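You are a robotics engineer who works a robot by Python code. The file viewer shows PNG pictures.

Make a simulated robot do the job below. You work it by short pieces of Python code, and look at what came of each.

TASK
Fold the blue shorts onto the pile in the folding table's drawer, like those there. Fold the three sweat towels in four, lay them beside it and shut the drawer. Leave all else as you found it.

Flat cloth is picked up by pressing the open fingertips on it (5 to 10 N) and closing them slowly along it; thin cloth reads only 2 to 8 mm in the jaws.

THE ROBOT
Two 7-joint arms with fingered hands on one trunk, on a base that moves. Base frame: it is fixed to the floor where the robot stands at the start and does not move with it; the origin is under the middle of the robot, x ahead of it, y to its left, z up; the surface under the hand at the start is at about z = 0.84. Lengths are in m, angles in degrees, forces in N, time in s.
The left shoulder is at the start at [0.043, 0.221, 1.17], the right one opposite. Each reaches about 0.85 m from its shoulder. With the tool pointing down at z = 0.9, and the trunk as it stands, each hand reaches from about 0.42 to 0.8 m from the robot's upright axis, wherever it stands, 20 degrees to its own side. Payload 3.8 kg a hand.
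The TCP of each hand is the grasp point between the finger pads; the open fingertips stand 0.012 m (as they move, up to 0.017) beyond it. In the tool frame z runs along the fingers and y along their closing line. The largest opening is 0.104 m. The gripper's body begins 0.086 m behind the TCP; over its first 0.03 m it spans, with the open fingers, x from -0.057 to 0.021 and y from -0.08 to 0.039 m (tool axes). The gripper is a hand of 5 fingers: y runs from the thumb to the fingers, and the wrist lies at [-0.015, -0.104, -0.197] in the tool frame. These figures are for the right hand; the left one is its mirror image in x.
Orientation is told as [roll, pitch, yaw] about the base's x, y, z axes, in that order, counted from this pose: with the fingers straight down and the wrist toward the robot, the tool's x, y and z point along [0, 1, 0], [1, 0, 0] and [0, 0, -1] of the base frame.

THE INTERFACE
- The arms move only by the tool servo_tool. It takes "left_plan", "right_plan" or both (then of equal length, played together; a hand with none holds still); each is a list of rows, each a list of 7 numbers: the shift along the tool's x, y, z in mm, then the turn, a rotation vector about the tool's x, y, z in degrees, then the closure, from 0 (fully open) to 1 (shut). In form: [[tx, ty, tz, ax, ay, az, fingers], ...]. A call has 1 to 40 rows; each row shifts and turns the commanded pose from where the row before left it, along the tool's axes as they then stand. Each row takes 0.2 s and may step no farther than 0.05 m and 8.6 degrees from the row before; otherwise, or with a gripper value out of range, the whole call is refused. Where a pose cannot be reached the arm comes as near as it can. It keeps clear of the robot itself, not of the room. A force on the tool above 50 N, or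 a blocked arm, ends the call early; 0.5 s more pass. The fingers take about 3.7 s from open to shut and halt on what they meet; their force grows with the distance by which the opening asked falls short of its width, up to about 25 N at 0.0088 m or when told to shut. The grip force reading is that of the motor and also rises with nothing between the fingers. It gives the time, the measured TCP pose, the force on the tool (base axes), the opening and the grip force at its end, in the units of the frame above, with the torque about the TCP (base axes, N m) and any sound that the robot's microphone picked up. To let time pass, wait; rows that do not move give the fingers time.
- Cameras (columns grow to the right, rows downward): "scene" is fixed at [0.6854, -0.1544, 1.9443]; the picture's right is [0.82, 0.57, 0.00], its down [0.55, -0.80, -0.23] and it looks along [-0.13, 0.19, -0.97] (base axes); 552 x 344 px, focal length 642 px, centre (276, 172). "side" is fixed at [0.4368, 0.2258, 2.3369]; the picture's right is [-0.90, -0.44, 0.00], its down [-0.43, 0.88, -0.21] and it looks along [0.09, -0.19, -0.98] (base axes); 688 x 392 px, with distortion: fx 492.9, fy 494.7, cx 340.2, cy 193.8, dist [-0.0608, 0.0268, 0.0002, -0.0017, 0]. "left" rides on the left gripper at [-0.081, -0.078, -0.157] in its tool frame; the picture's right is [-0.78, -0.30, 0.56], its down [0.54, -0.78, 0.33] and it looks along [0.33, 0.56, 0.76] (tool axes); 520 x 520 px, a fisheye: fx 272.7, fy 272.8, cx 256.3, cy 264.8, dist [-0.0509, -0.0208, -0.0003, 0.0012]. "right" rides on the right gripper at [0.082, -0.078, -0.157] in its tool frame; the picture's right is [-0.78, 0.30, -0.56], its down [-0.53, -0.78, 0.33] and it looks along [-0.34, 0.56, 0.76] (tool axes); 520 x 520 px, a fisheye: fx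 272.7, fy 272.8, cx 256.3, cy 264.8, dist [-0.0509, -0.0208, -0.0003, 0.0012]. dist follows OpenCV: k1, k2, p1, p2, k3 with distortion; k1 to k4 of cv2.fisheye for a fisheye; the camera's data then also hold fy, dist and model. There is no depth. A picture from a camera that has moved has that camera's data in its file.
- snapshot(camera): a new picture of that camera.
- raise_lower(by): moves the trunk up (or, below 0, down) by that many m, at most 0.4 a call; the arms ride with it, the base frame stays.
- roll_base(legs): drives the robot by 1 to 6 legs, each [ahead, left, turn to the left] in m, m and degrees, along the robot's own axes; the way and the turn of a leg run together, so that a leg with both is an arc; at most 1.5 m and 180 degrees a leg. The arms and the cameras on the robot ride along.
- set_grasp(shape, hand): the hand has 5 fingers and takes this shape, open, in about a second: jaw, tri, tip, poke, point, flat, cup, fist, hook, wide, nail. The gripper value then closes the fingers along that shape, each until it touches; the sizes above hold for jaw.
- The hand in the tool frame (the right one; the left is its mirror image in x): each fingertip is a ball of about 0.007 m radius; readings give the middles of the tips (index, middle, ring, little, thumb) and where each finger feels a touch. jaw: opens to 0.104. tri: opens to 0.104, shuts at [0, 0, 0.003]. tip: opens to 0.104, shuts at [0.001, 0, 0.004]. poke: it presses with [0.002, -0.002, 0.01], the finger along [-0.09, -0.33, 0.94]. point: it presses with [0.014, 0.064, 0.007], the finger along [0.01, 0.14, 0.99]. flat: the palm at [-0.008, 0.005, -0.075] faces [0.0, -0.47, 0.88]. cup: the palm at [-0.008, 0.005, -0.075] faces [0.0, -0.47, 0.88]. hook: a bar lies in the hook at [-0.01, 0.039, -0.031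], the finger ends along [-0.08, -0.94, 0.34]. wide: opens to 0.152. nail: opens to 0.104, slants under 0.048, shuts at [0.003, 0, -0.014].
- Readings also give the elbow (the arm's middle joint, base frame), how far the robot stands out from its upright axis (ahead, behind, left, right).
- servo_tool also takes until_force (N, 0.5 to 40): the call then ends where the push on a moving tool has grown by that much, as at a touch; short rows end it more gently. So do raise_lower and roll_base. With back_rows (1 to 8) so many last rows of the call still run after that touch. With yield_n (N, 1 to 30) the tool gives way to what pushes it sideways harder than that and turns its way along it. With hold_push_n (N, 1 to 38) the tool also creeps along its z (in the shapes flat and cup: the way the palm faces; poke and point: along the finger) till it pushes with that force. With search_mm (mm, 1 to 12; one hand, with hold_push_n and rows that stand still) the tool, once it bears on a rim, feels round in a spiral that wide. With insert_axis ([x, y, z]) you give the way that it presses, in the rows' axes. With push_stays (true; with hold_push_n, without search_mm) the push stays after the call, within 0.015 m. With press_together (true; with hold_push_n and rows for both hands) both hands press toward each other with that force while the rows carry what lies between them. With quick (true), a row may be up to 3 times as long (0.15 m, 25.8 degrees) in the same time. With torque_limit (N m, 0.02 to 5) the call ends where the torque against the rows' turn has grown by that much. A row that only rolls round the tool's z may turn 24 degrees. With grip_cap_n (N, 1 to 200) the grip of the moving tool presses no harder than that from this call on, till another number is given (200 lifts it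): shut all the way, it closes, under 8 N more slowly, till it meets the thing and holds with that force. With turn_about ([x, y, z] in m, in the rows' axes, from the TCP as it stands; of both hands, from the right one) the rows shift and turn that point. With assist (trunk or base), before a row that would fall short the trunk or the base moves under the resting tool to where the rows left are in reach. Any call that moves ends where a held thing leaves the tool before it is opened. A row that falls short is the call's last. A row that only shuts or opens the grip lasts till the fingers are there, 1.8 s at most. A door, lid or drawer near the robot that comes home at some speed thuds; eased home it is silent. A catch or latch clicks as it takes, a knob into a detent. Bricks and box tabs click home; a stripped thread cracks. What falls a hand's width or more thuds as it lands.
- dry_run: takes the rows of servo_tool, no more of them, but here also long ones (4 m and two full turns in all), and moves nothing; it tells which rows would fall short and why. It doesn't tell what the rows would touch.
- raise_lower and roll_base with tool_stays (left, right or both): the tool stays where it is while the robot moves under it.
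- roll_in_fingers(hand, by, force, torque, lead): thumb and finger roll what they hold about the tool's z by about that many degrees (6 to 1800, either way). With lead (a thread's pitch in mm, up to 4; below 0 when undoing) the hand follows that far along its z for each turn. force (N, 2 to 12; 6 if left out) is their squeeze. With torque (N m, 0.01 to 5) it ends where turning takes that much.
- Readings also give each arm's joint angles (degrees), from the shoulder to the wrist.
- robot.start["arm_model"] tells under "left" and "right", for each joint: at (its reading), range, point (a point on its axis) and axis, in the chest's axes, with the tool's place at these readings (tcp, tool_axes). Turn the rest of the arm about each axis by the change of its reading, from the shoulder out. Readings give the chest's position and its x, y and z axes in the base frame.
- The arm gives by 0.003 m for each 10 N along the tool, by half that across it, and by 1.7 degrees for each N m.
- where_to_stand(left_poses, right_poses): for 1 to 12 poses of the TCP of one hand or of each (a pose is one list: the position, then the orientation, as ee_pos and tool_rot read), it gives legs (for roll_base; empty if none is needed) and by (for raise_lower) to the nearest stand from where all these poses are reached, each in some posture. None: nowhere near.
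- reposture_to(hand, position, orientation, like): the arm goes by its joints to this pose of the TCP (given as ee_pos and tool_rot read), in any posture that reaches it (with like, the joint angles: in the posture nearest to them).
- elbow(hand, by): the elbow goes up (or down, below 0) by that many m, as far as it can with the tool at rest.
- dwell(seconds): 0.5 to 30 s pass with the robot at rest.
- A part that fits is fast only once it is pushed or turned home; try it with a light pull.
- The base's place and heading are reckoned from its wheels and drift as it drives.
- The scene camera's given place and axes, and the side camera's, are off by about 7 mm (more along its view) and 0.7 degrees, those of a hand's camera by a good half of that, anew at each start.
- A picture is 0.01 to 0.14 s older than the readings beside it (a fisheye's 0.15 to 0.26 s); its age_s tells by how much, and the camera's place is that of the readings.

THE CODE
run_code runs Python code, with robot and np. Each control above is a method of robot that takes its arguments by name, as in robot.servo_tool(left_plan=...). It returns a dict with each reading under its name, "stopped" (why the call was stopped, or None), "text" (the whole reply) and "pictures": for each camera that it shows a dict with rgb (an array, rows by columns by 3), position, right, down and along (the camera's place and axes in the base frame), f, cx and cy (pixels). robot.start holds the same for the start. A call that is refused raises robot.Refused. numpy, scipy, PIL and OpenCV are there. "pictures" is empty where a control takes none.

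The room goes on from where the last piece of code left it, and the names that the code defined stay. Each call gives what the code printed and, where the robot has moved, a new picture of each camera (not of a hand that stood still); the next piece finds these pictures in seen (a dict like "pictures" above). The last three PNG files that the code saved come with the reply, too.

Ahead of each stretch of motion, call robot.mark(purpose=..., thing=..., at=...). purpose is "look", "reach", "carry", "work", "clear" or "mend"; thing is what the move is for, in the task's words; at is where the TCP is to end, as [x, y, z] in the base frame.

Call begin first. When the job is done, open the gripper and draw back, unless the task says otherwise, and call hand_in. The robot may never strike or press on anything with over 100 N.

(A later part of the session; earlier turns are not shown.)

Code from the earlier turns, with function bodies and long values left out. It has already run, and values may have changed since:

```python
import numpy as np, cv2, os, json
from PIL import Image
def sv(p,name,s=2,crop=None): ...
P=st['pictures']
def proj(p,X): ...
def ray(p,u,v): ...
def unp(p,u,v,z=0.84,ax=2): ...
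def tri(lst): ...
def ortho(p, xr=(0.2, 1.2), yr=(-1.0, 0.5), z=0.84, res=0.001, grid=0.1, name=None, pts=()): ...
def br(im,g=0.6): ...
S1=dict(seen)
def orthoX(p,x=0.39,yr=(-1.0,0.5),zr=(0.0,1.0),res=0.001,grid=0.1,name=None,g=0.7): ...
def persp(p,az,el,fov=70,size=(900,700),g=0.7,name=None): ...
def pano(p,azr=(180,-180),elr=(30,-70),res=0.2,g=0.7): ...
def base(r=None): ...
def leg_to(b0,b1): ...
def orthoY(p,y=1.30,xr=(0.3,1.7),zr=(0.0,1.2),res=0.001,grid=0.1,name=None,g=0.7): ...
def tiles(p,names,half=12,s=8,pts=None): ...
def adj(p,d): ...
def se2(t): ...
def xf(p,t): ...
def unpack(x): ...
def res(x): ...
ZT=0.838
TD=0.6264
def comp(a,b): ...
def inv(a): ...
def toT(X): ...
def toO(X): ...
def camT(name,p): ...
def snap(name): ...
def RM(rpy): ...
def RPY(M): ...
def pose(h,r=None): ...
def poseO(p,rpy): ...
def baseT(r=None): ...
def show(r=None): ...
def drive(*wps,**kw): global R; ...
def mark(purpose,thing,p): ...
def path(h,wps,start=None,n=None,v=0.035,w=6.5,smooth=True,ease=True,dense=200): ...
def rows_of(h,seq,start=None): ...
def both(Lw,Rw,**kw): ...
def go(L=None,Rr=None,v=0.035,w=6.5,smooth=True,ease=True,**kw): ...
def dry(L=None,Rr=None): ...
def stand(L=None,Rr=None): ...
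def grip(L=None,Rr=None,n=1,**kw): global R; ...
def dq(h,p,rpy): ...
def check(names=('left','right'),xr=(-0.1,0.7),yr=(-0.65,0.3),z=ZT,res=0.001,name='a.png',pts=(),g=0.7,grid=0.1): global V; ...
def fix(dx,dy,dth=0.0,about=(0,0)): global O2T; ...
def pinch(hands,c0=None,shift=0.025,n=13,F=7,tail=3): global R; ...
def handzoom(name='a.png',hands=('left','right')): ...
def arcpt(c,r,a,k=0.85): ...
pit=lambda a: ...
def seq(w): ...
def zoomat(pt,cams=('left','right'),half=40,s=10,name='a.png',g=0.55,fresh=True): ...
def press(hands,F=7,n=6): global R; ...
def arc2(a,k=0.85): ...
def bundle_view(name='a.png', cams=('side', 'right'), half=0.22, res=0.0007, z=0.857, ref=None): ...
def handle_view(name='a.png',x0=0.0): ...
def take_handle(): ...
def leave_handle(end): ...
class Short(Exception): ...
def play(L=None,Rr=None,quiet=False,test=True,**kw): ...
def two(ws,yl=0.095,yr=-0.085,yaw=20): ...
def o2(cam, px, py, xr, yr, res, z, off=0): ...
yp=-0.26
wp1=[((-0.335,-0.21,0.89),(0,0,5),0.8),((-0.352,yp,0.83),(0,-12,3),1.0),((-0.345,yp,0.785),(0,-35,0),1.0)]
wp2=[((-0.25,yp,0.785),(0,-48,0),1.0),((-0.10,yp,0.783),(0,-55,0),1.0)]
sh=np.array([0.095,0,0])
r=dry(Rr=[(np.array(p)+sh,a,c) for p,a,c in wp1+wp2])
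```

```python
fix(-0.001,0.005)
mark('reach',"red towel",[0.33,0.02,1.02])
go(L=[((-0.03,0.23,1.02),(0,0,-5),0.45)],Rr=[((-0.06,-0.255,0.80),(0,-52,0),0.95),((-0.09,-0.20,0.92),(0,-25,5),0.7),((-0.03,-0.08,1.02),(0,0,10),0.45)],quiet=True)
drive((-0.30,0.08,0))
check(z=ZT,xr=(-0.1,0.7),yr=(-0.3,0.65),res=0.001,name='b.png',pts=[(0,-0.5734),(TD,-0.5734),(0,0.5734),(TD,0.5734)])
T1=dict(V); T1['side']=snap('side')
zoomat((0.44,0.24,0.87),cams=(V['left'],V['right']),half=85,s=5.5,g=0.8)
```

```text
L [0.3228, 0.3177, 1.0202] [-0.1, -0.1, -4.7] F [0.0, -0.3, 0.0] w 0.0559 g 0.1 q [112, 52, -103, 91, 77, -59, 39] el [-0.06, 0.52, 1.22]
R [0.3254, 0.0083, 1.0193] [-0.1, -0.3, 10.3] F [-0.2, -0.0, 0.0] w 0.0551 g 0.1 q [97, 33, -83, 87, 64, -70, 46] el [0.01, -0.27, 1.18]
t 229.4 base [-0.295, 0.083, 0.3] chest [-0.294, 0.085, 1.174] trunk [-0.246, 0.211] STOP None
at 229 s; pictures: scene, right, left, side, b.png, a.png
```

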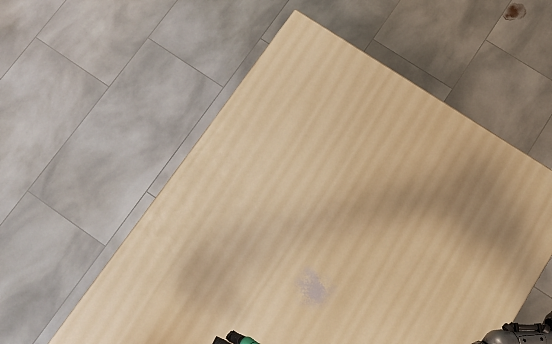

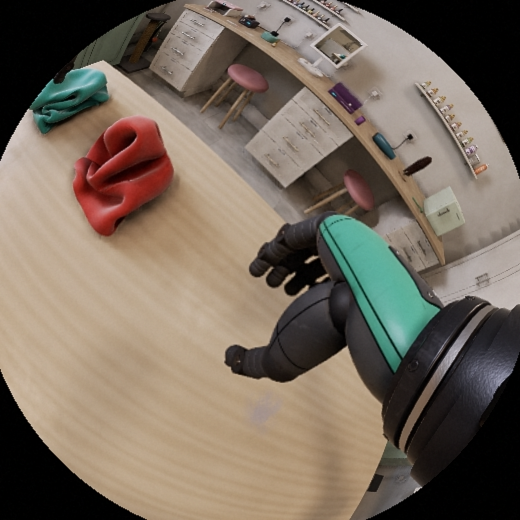

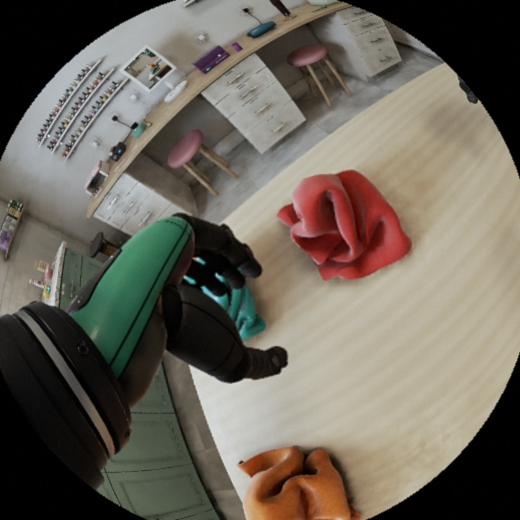

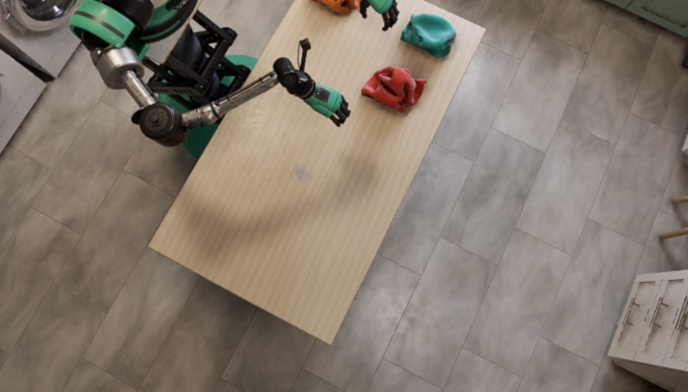

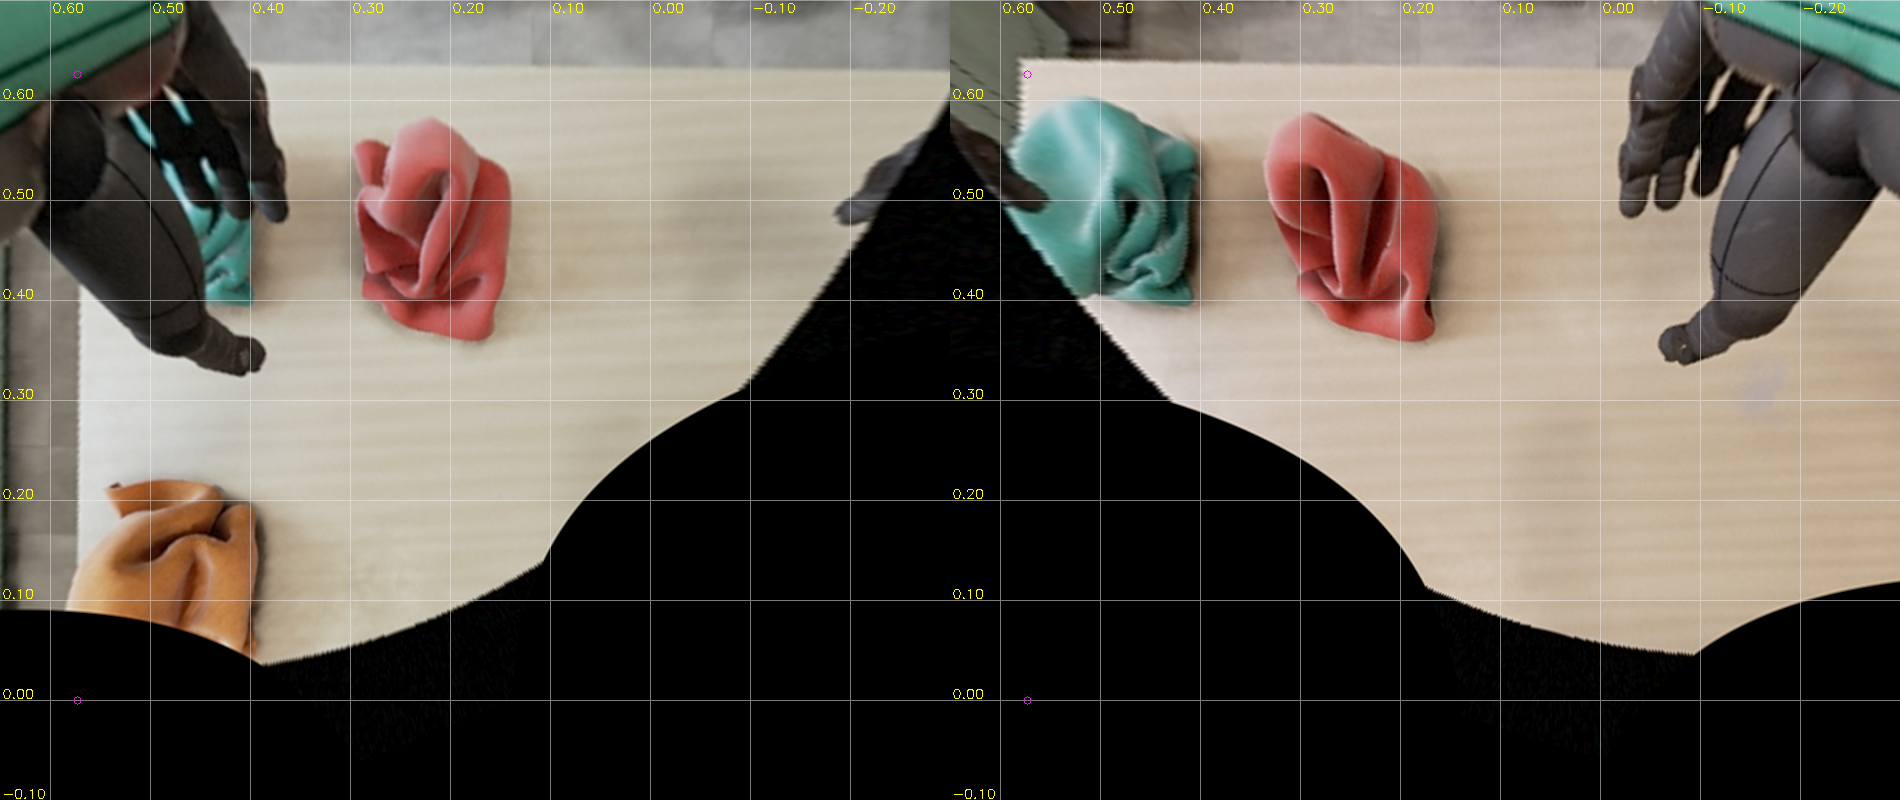

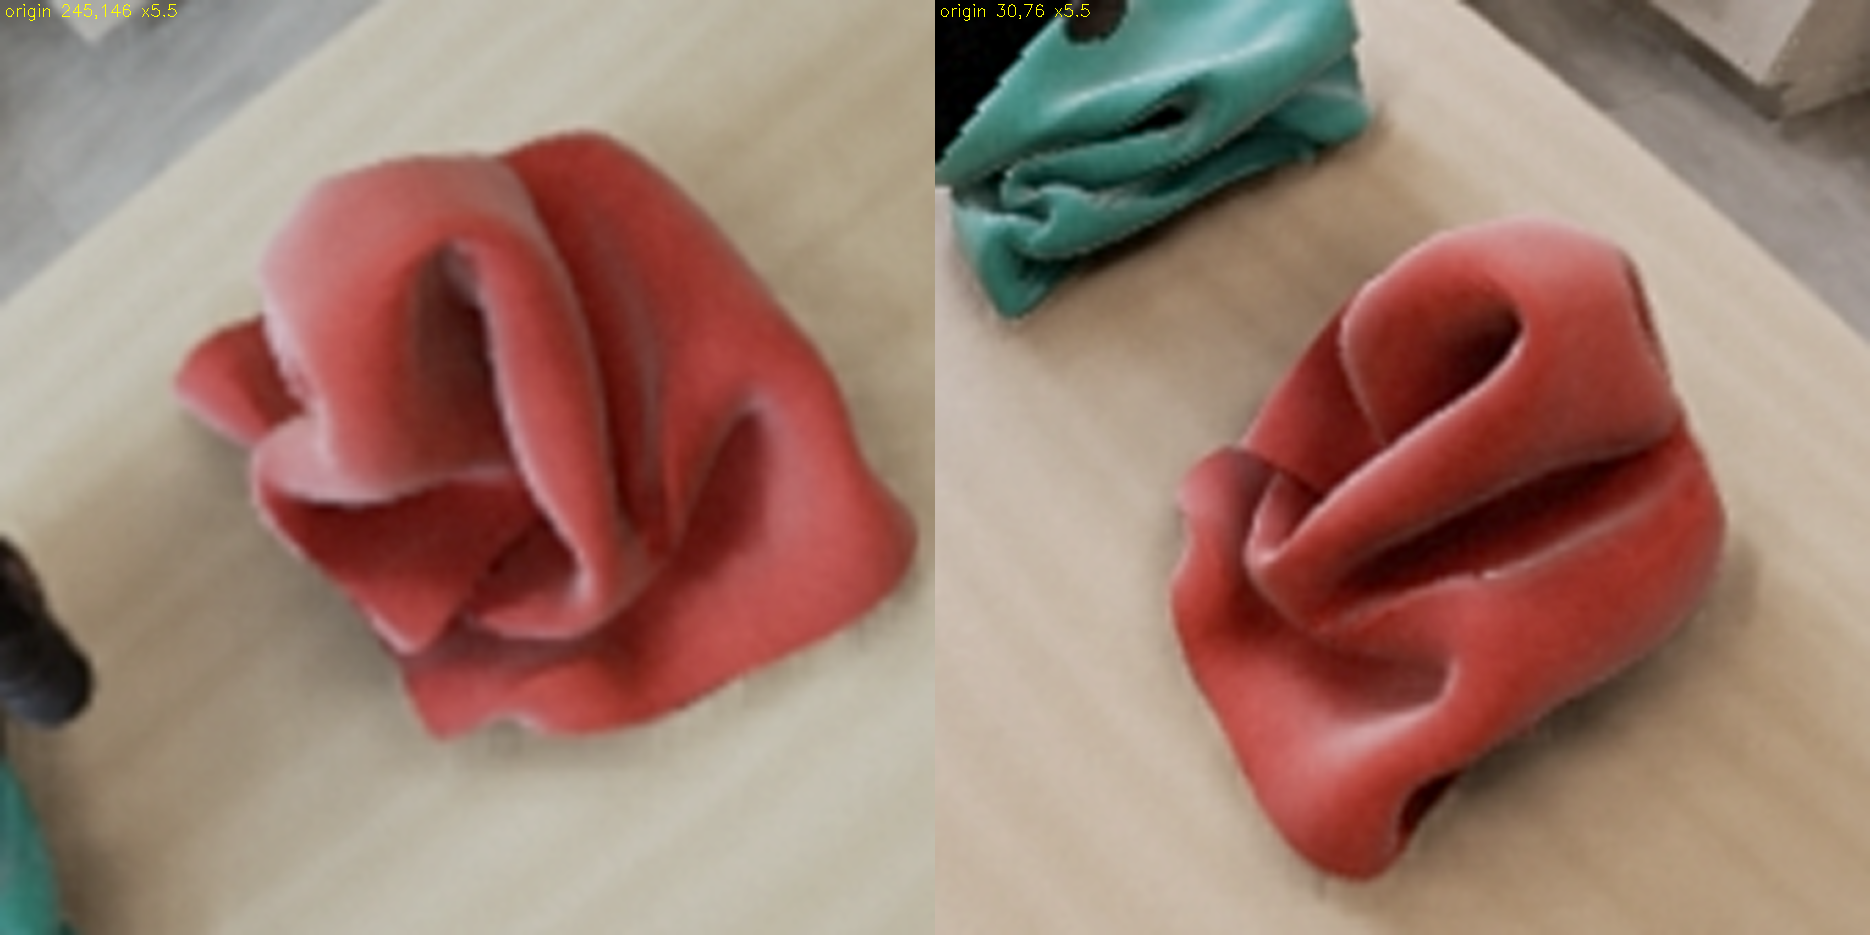

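```python
zoomat((0.15,0.47,0.86),cams=(V['left'],),half=75,s=7,g=0.7,name='a.png')
def crop(p,box,s,g=0.7): return cv2.resize(br(p['rgb'][box[1]:box[3],box[0]:box[2]],g),None,fx=s,fy=s,interpolation=cv2.INTER_CUBIC)
Image.fromarray(np.hstack([crop(S1['right'],(340,175,440,275),8),crop(P['right'],(310,320,410,420),8)])).save('b.png')
s=[snap('side') for _ in range(6)]; m=dict(s[0]); m['rgb']=np.mean([q['rgb'] for q in s],0).astype(np.uint8)
Image.fromarray(crop(m,(350,5,470,125),10)).save('c.png')
```

```text
at 229 s; pictures: a.png, b.png, c.png
```

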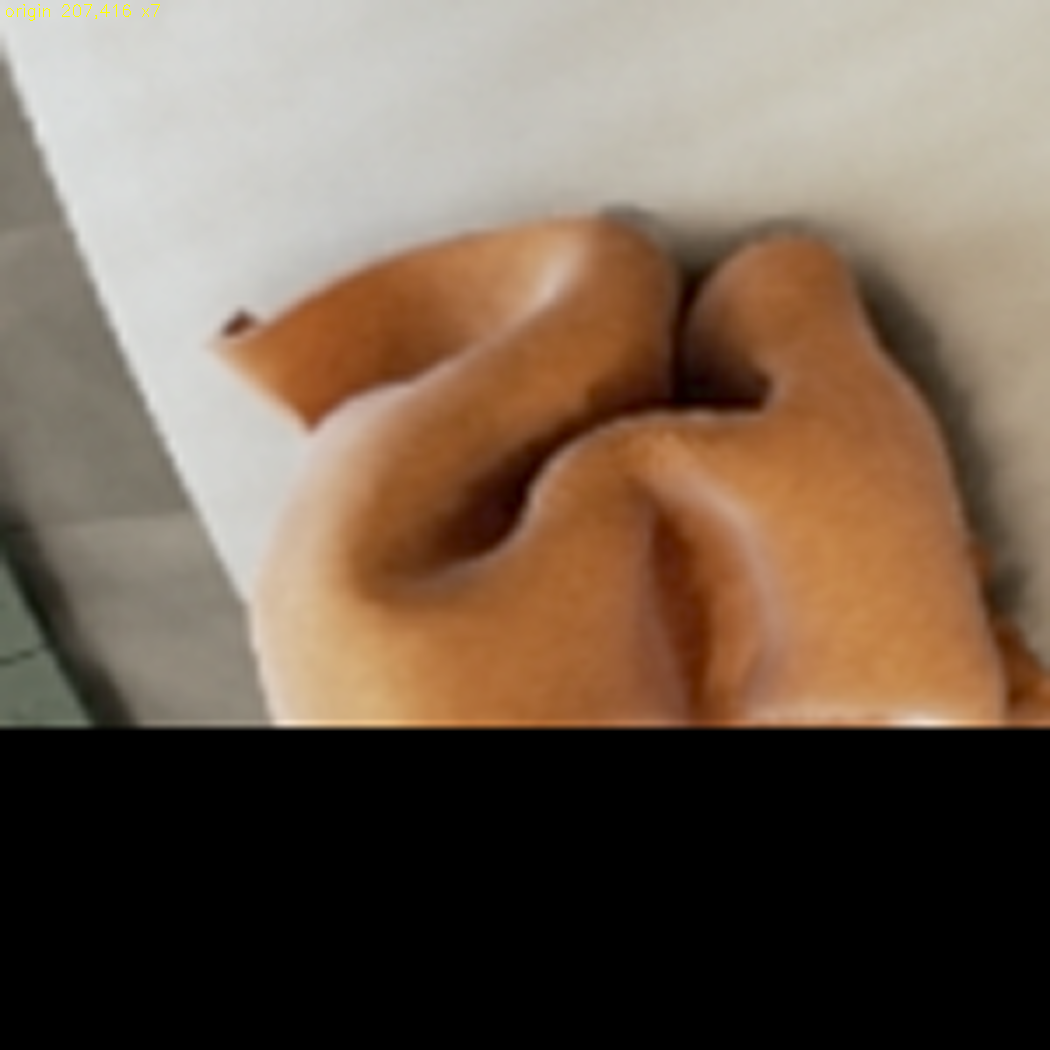

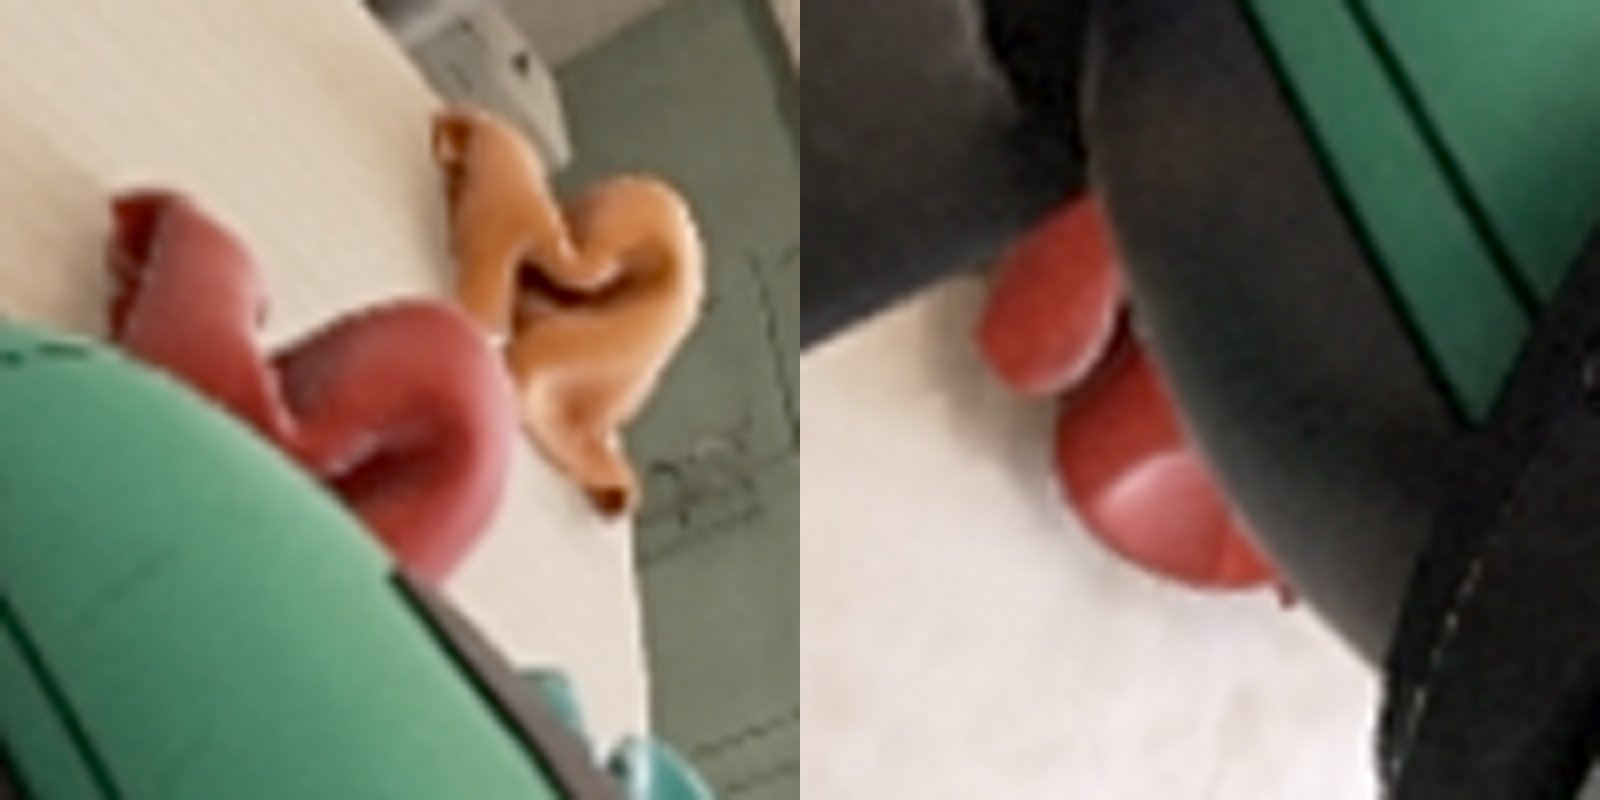

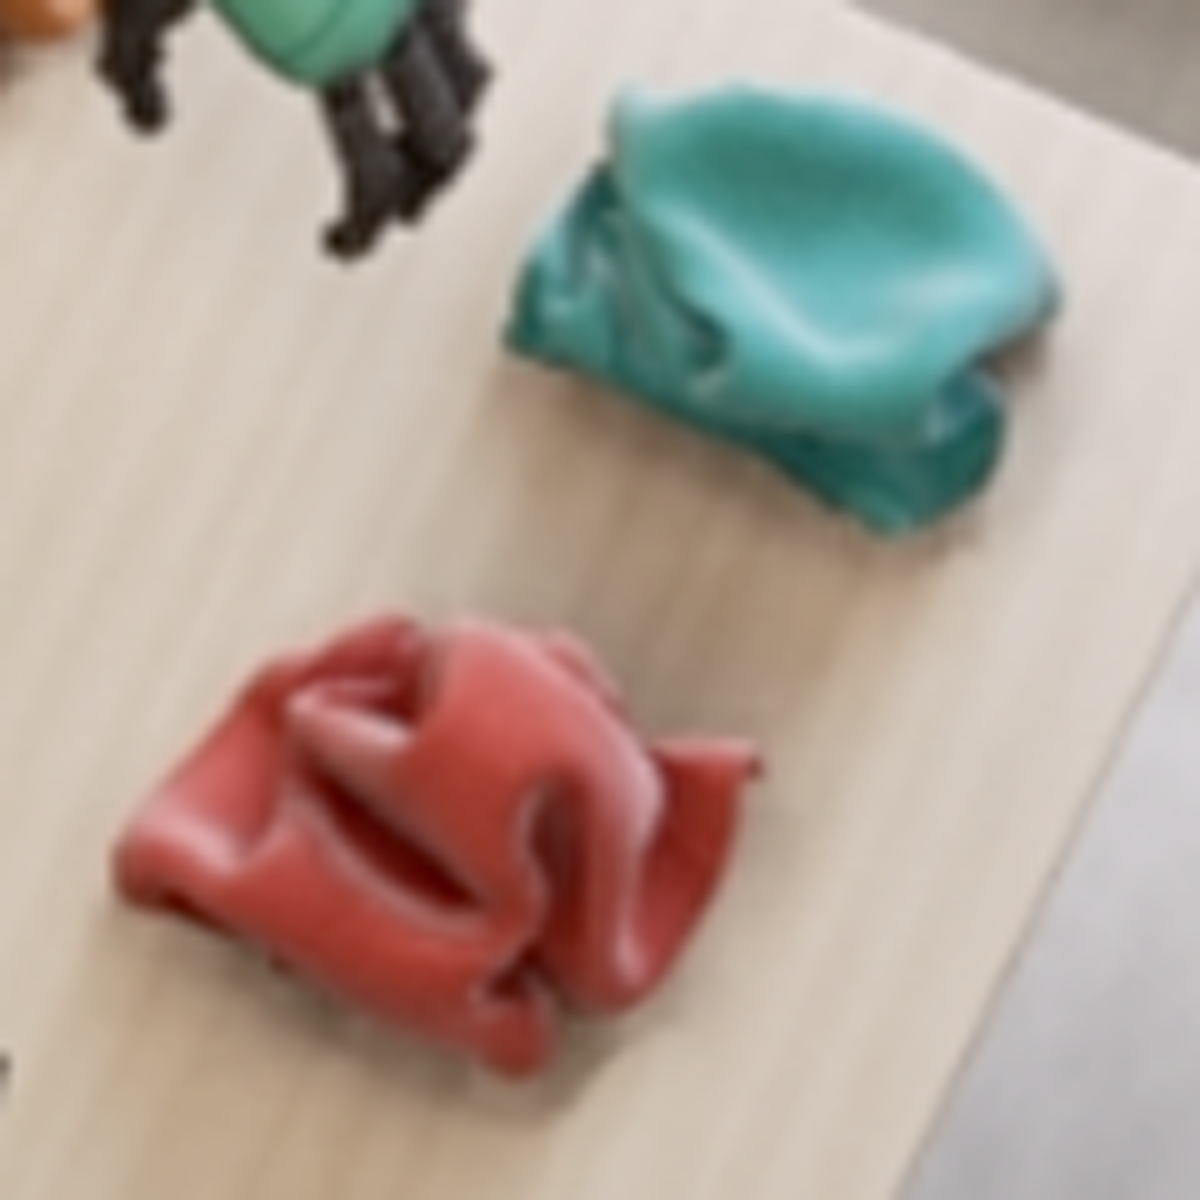

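```python
fix(-0.005,-0.002,0.45,about=(0.6,0.2))
l,r=snap('left'),snap('right')
def zp(cam,org,s,x,y): return (cam,org[0]+(x+0.5)/s-0.5,org[1]+(y+0.5)/s-0.5)
print('ridge tip',tri([zp(l,(245,146),5.5,590,600),zp(r,(30,76),5.5,1265-935,565),zp(m,(350,5),10,295,708)]))
print('hood inner',tri([zp(l,(245,146),5.5,455,245),zp(r,(30,76),5.5,1515-935,300)]))
print('near lobe',tri([zp(l,(245,146),5.5,900,560),zp(r,(30,76),5.5,1360-935,860),zp(m,(350,5),10,125,860)]))
print('tip',tri([zp(l,(245,146),5.5,178,380),zp(m,(350,5),10,752,745)]))
for yaw,pit in ((-60,-20),(-45,-15),(-35,-15)):
    print(yaw,pit,dq('left',(0.425,0.235,0.885),(0,pit,yaw)))
```

```text
ridge tip (array([0.38303561, 0.23279573, 0.87707602]), [0.5910738282194183, 0.9603900057021165, 0.28911573502763666])
hood inner (array([0.42203291, 0.21194961, 0.95824977]), [1.6409216537117066, 1.5311679237337996])
near lobe (array([0.35534189, 0.16580185, 0.85672379]), [1.9605760242623798, 2.4790422308083873, 0.7947673428866813])
tip (array([0.51817084, 0.28818415, 0.87257152]), [1.6656725595201491, 0.8246390732031957])
-60 -20 left hand would fall short: row 1 (row 1: the arm is stretched; short by 0.011 m and 3.0 degrees; the last pose is in reach with the trunk moved by -0.15 m; with assist the robot looks for a place from which the rows are in reach)
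-45 -15 every row is in reach
-35 -15 every row is in reach
at 229 s; pictures: scene, side
```

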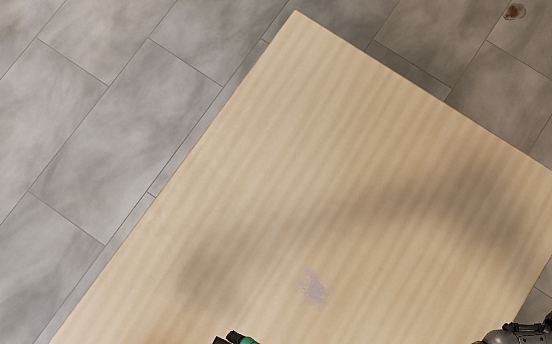

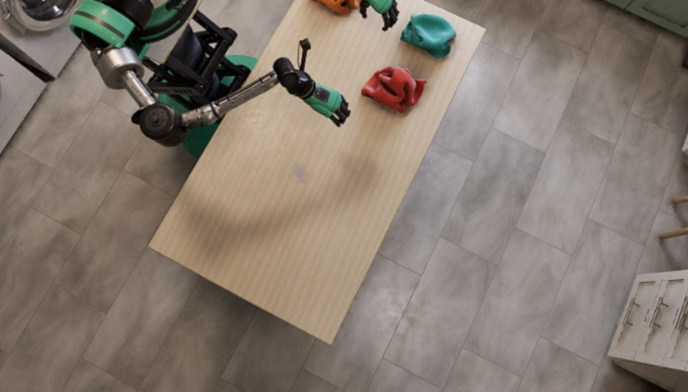

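```python
import time
check(('side','left','right','scene'),xr=(-0.05,0.7),yr=(-0.15,0.62),z=ZT+0.02,res=0.00125,name='a.png')
Image.fromarray(np.hstack([cv2.resize(br(V[h]['rgb'],0.7),None,fx=1.7,fy=1.7,interpolation=cv2.INTER_CUBIC) for h in ('left','right')])).save('b.png')
sv(br(V['side']['rgb'],0.8),'c.png',2)
```

```text
at 229 s; pictures: a.png, b.png, c.png
```

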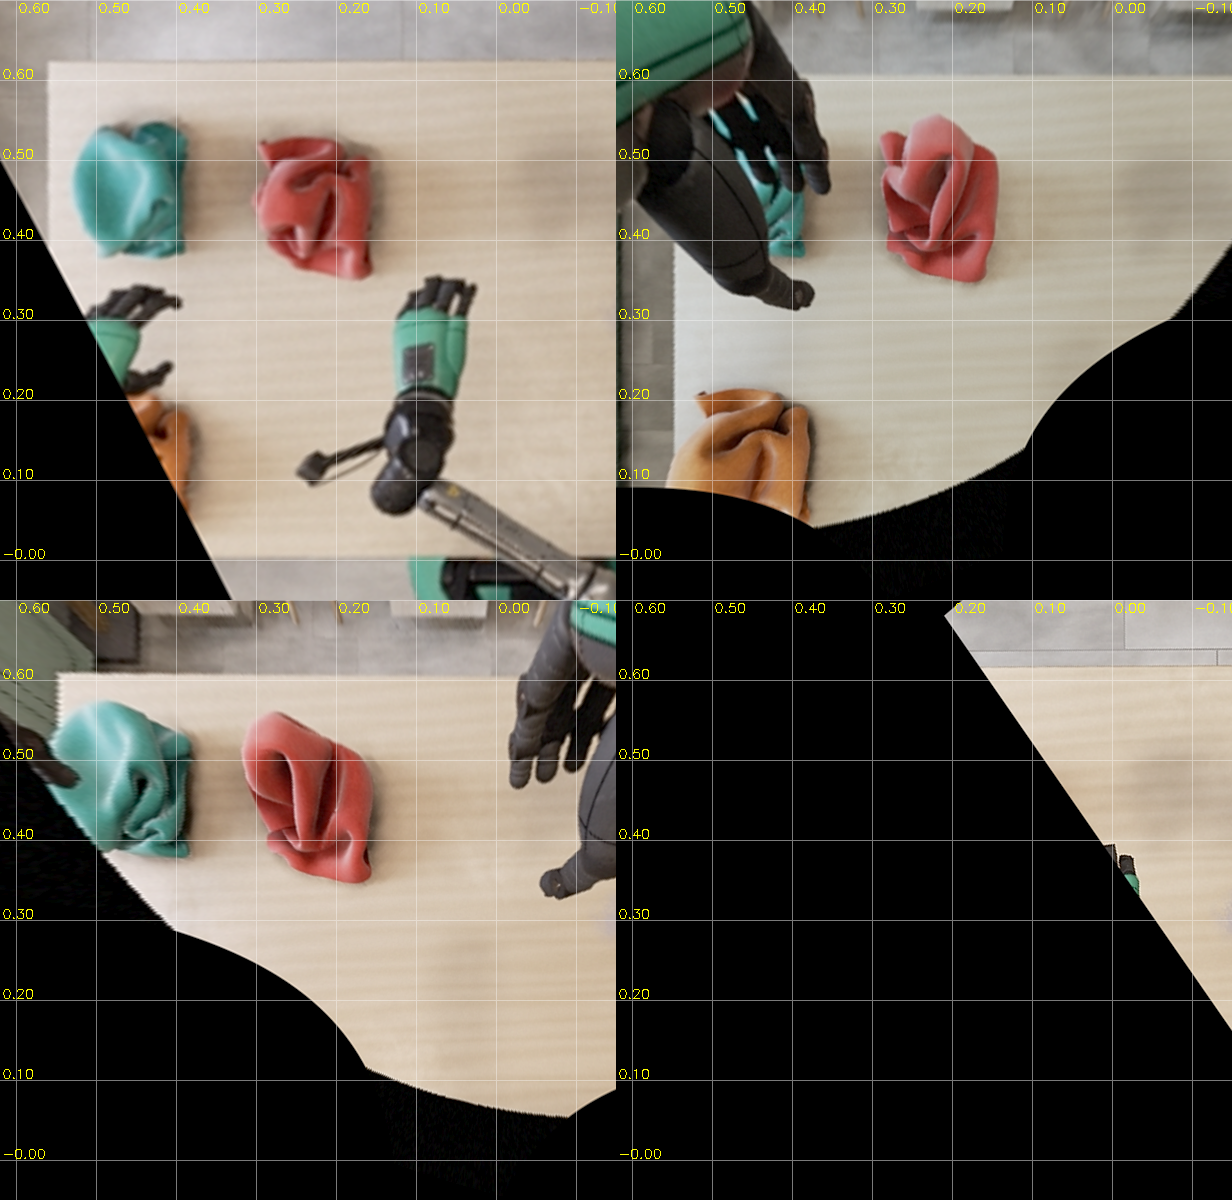

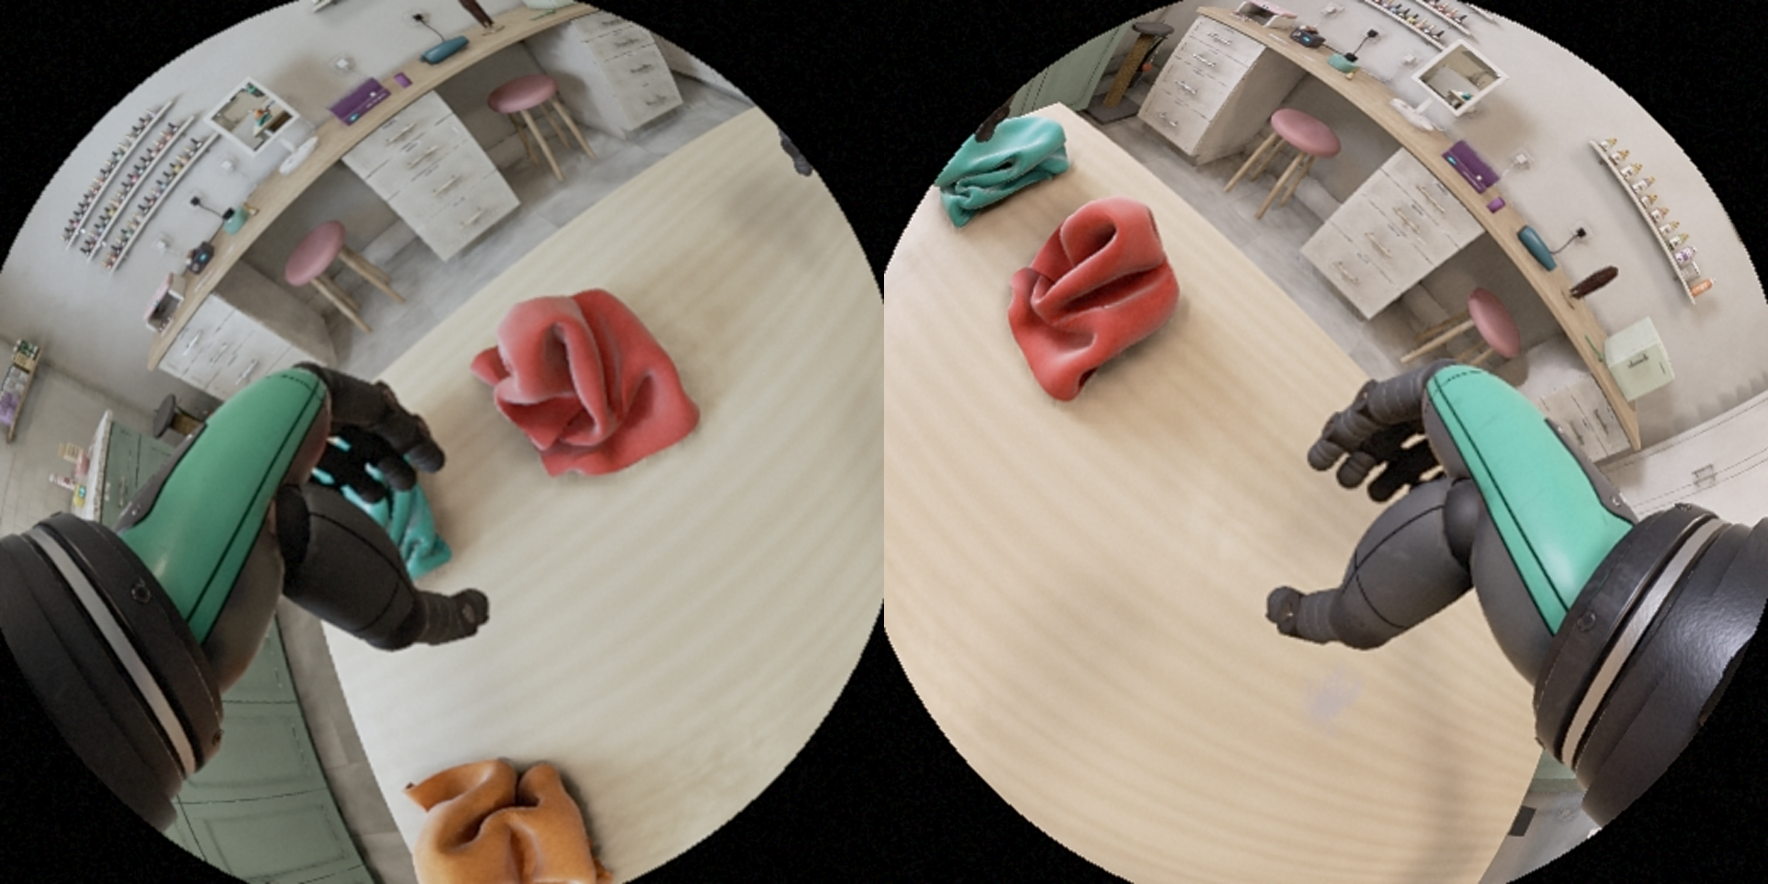

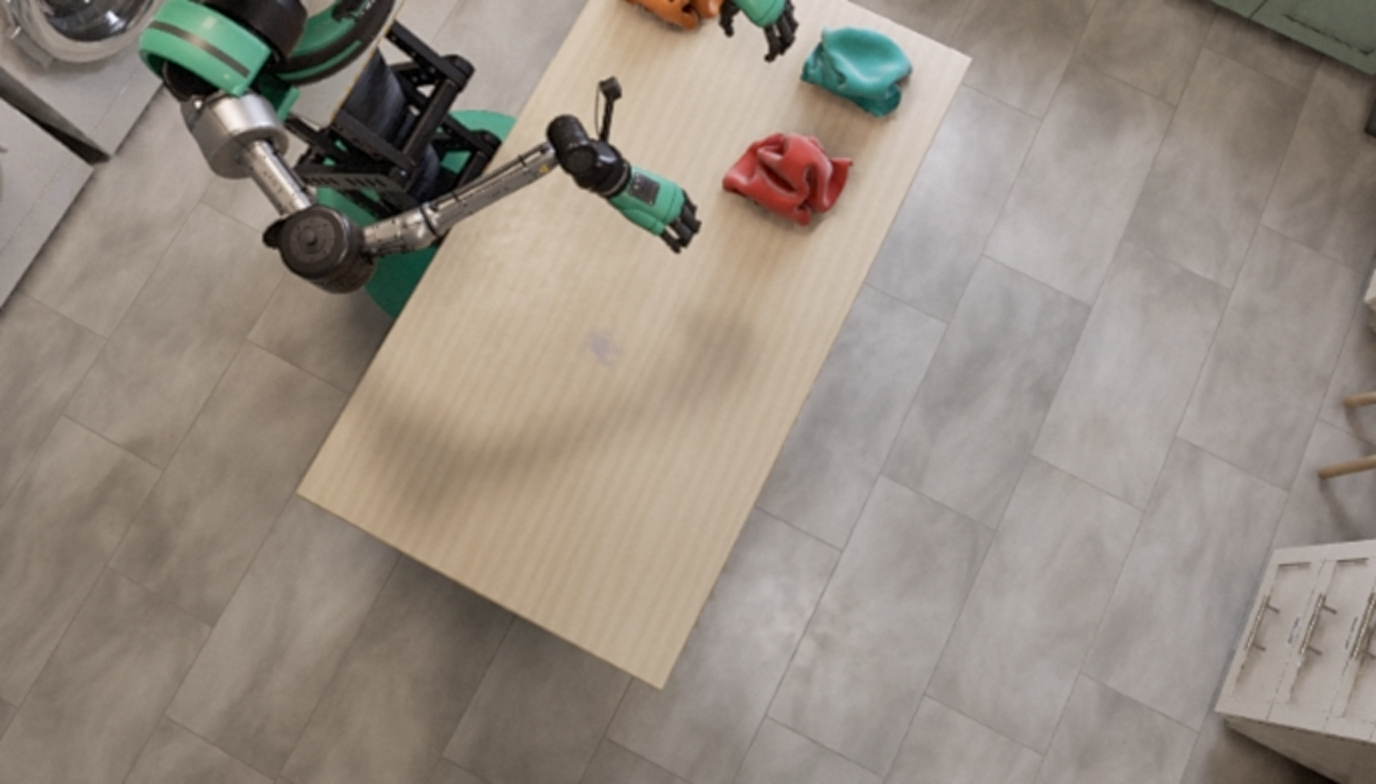

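```python
zoomat((0.44,0.23,0.87),cams=('left','right'),half=75,s=6,name='a.png',g=0.6)
zoomat((0.44,0.23,0.87),cams=('side',),half=40,s=14,name='b.png',g=0.7)
zoomat((0.13,0.46,0.87),cams=('left',),half=75,s=6,name='c.png',g=0.6)
```

```text
at 229 s; pictures: a.png, b.png, c.png
```

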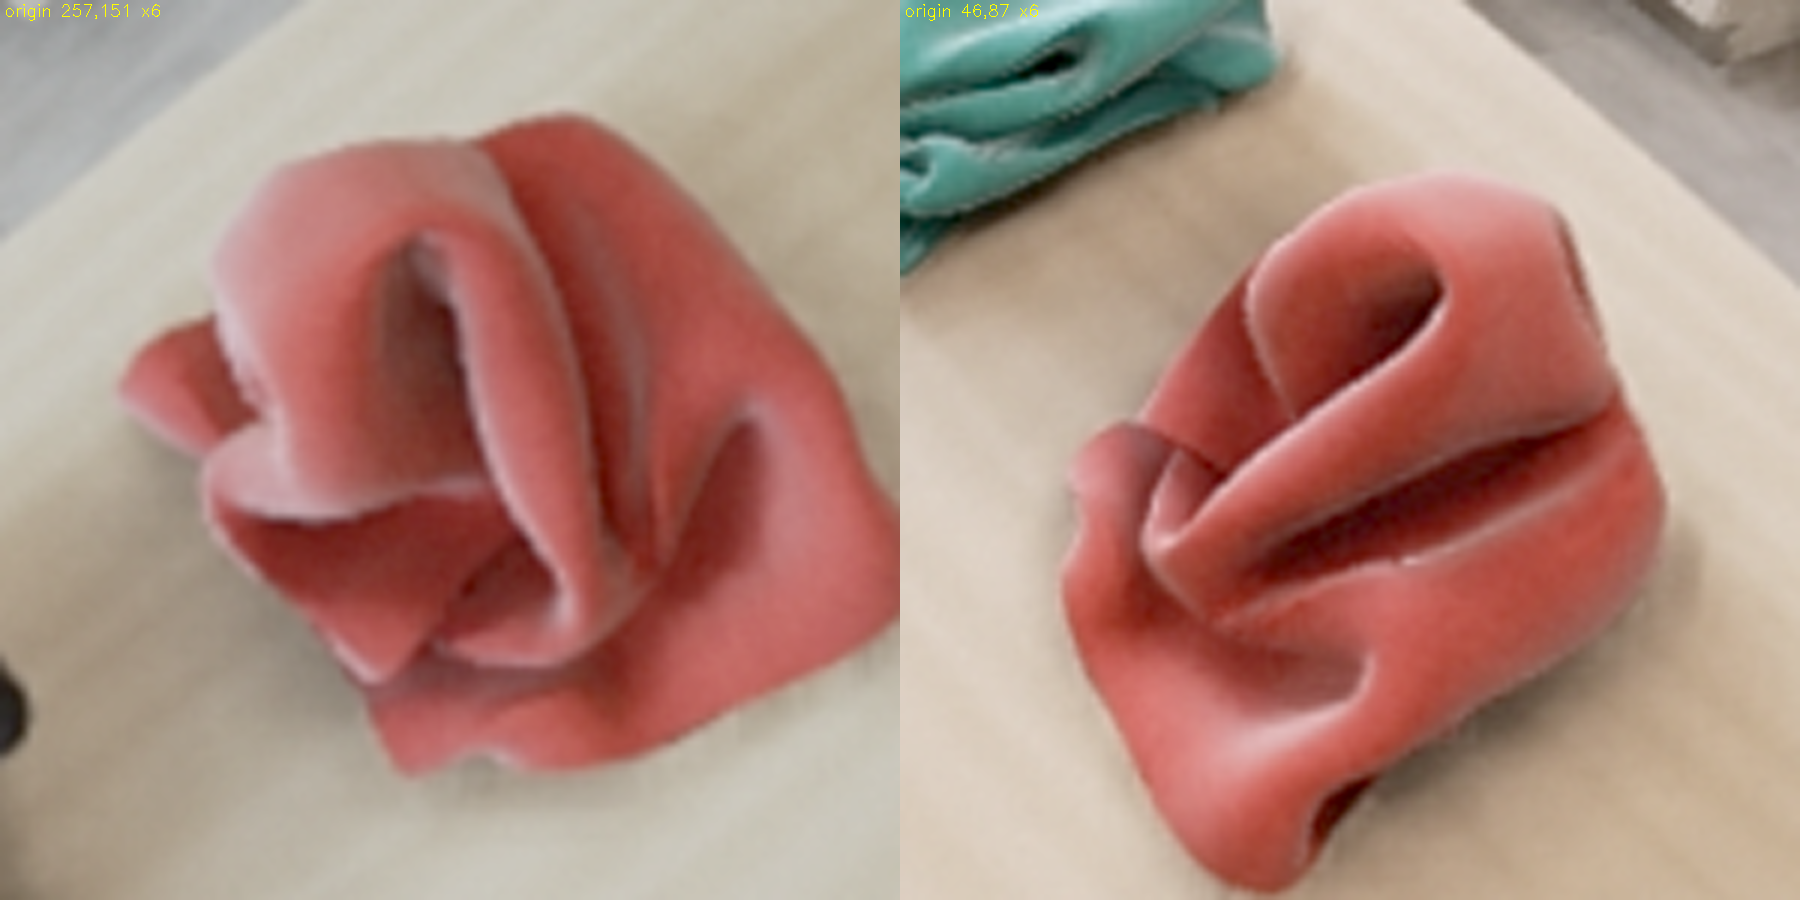

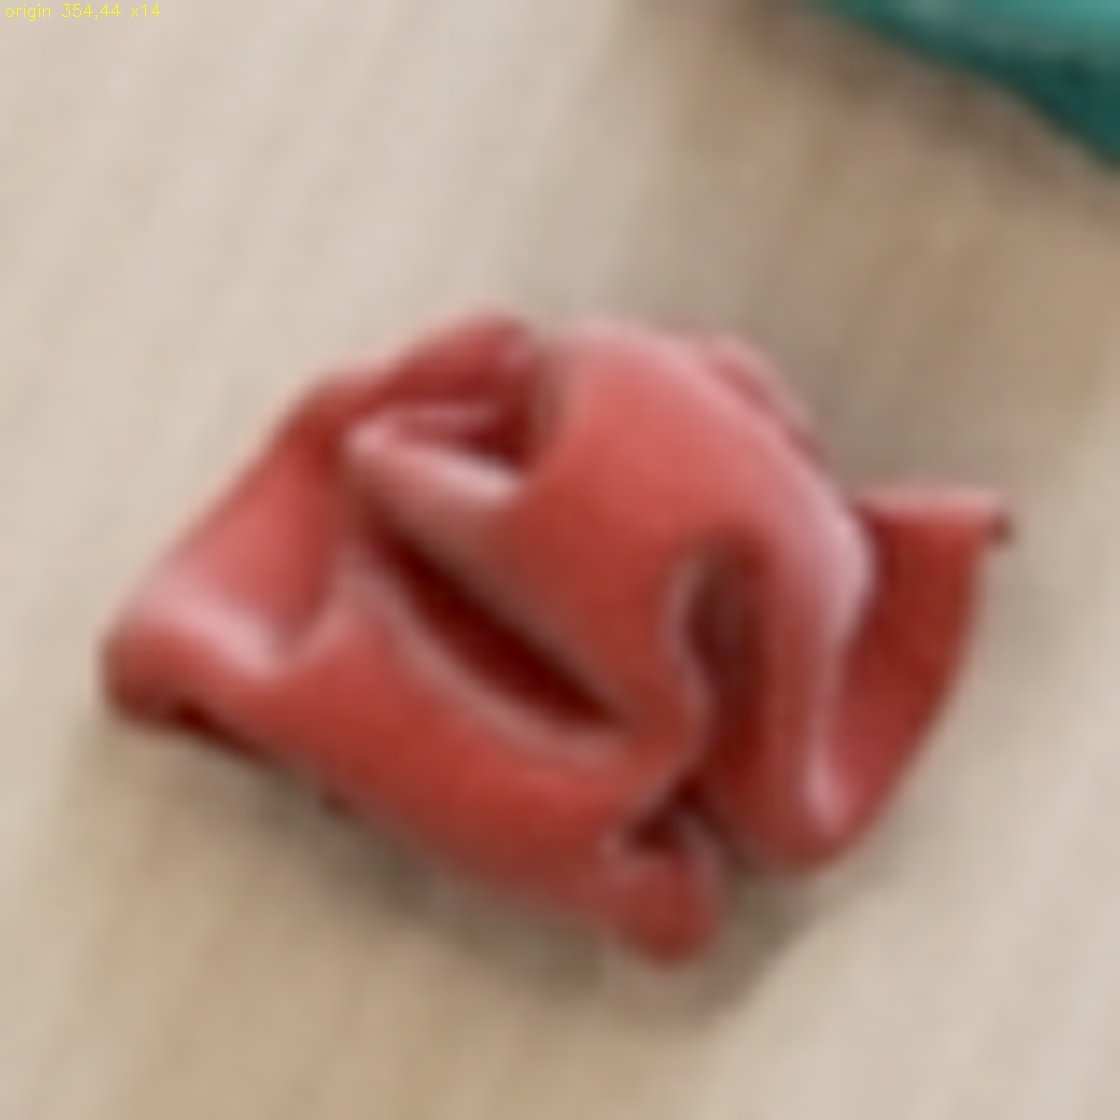

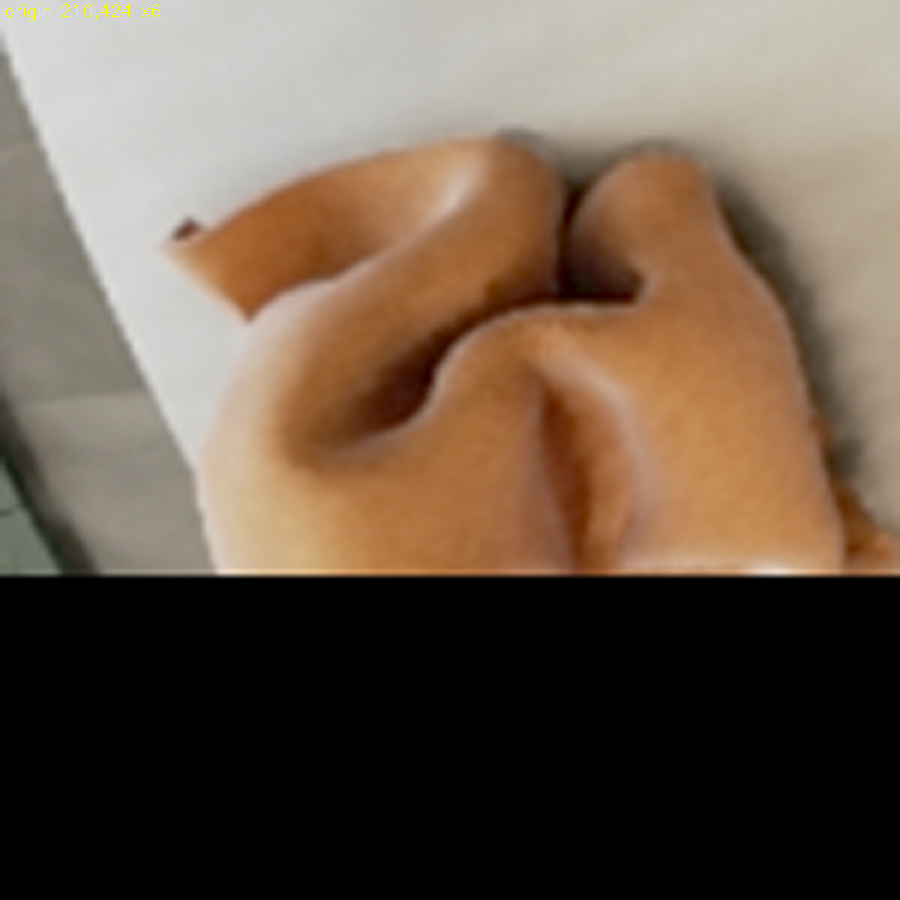

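```python
print(json.dumps(robot.start['arm_model']['left'])[:1500] if 'json' in globals() else str(robot.start['arm_model']['left'])[:1800])
for p,r in [((0.25,0.10,1.30),(0,-30,-30)),((0.25,0.10,1.30),(0,-50,-30)),((0.25,0.10,1.30),(-45,-30,0)),((0.25,0.10,1.40),(-60,-20,10)),((0.25,0.10,1.30),(-90,0,30))]:
    print(p,r,dq('left',p,r))
for p,r in [((0.15,-0.10,1.0),(90,0,-30)),((0.25,0.08,0.95),(90,0,-30)),((0.25,0.08,0.95),(70,0,-20)),((0.25,0.08,1.35),(90,0,-30))]:
    print(p,r,dq('right',p,r))
```

```text
{"at": [65.76, 42.15, -42.72, 112.84, 45.8, -98.06, 46.8], "range": [[-66.0, 170.0], [-23.0, 147.0], [-147.0, 147.0], [2.0, 144.0], [-164.0, 164.0], [-115.0, 115.0], [-172.0, 172.0]], "point": [[0.0397, 0.1521, 0.0002], [0.0397, 0.2211, 0.0002], [0.0989, 0.2799, -0.0264], [0.2583, 0.4022, -0.0743], [0.3267, 0.3387, -0.0179], [0.4155, 0.1772, 0.1077], [0.4533, 0.1776, 0.0678]], "axis": [[0.0, -1.0, 0.0], [0.4104, 0.0, 0.9119], [-0.6761, -0.671, 0.3043], [0.1712, -0.5447, -0.8209], [-0.3979, 0.724, -0.5634], [-0.5268, -0.6831, -0.5058], [-0.6879, -0.007, 0.7258]], "slides": [false, false, false, false, false, false, false], "tcp": [0.5415, 0.1638, -0.0766], "tool_axes": [[-0.0034, 1.0, 0.0064], [0.9936, 0.0027, 0.1126], [0.1125, 0.0067, -0.9936]]}
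(0.25, 0.1, 1.3) (0, -30, -30) every row is in reach
(0.25, 0.1, 1.3) (0, -50, -30) every row is in reach
(0.25, 0.1, 1.3) (-45, -30, 0) every row is in reach
(0.25, 0.1, 1.4) (-60, -20, 10) every row is in reach
(0.25, 0.1, 1.3) (-90, 0, 30) every row is in reach
(0.15, -0.1, 1.0) (90, 0, -30) every row is in reach
(0.25, 0.08, 0.95) (90, 0, -30) every row is in reach
(0.25, 0.08, 0.95) (70, 0, -20) every row is in reach
(0.25, 0.08, 1.35) (90, 0, -30) every row is in reach
at 229 s; pictures: scene, side
```

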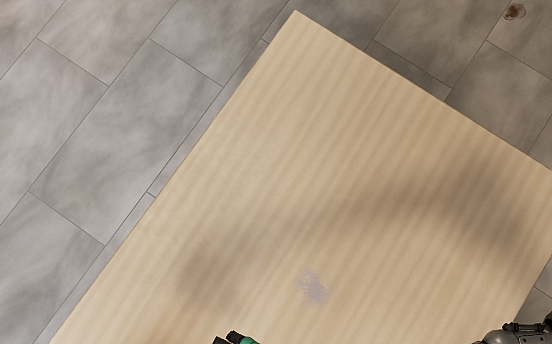

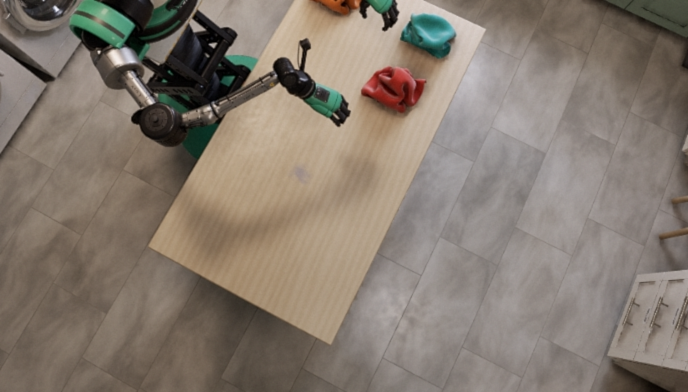

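```python
G=(0.428,0.233,0.888)
mark('reach','red sweat towel',G)
go(L=[((0.415,0.243,0.965),(0,-15,-42),0.28),(G,(0,-15,-42),0.28)],Rr=[((0.22,-0.10,1.03),(45,0,-10),0.4),((0.15,-0.16,1.03),(80,0,-28),0.4)],quiet=True)
show()
zoomat(G,cams=('left','right'),half=75,s=6,name='a.png',g=0.6)
```

```text
L [0.4278, 0.2325, 0.8882] [-0.2, -14.8, -41.9] F [0.1, -0.2, 0.0] w 0.0741 g 0.0 q [82, 26, -80, 43, 113, -39, -45] el [0.01, 0.4, 1.1]
R [0.1503, -0.1606, 1.0303] [80.0, 0.1, -28.2] F [-3.7, 2.2, 0.9] w 0.0604 g 0.0 q [125, 114, -139, 137, -8, -5, 158] el [-0.33, -0.42, 1.1]
t 234.0 base [-0.299, 0.074, 0.75] chest [-0.297, 0.076, 1.173] trunk [-0.246, 0.211] STOP None
  >> left joints allow a turn about the tool's z of: [10.0, -10.0] | right joints allow a turn about the tool's z of: [30.0, 0.0]
at 234 s; pictures: scene, right, left, side, a.png
```

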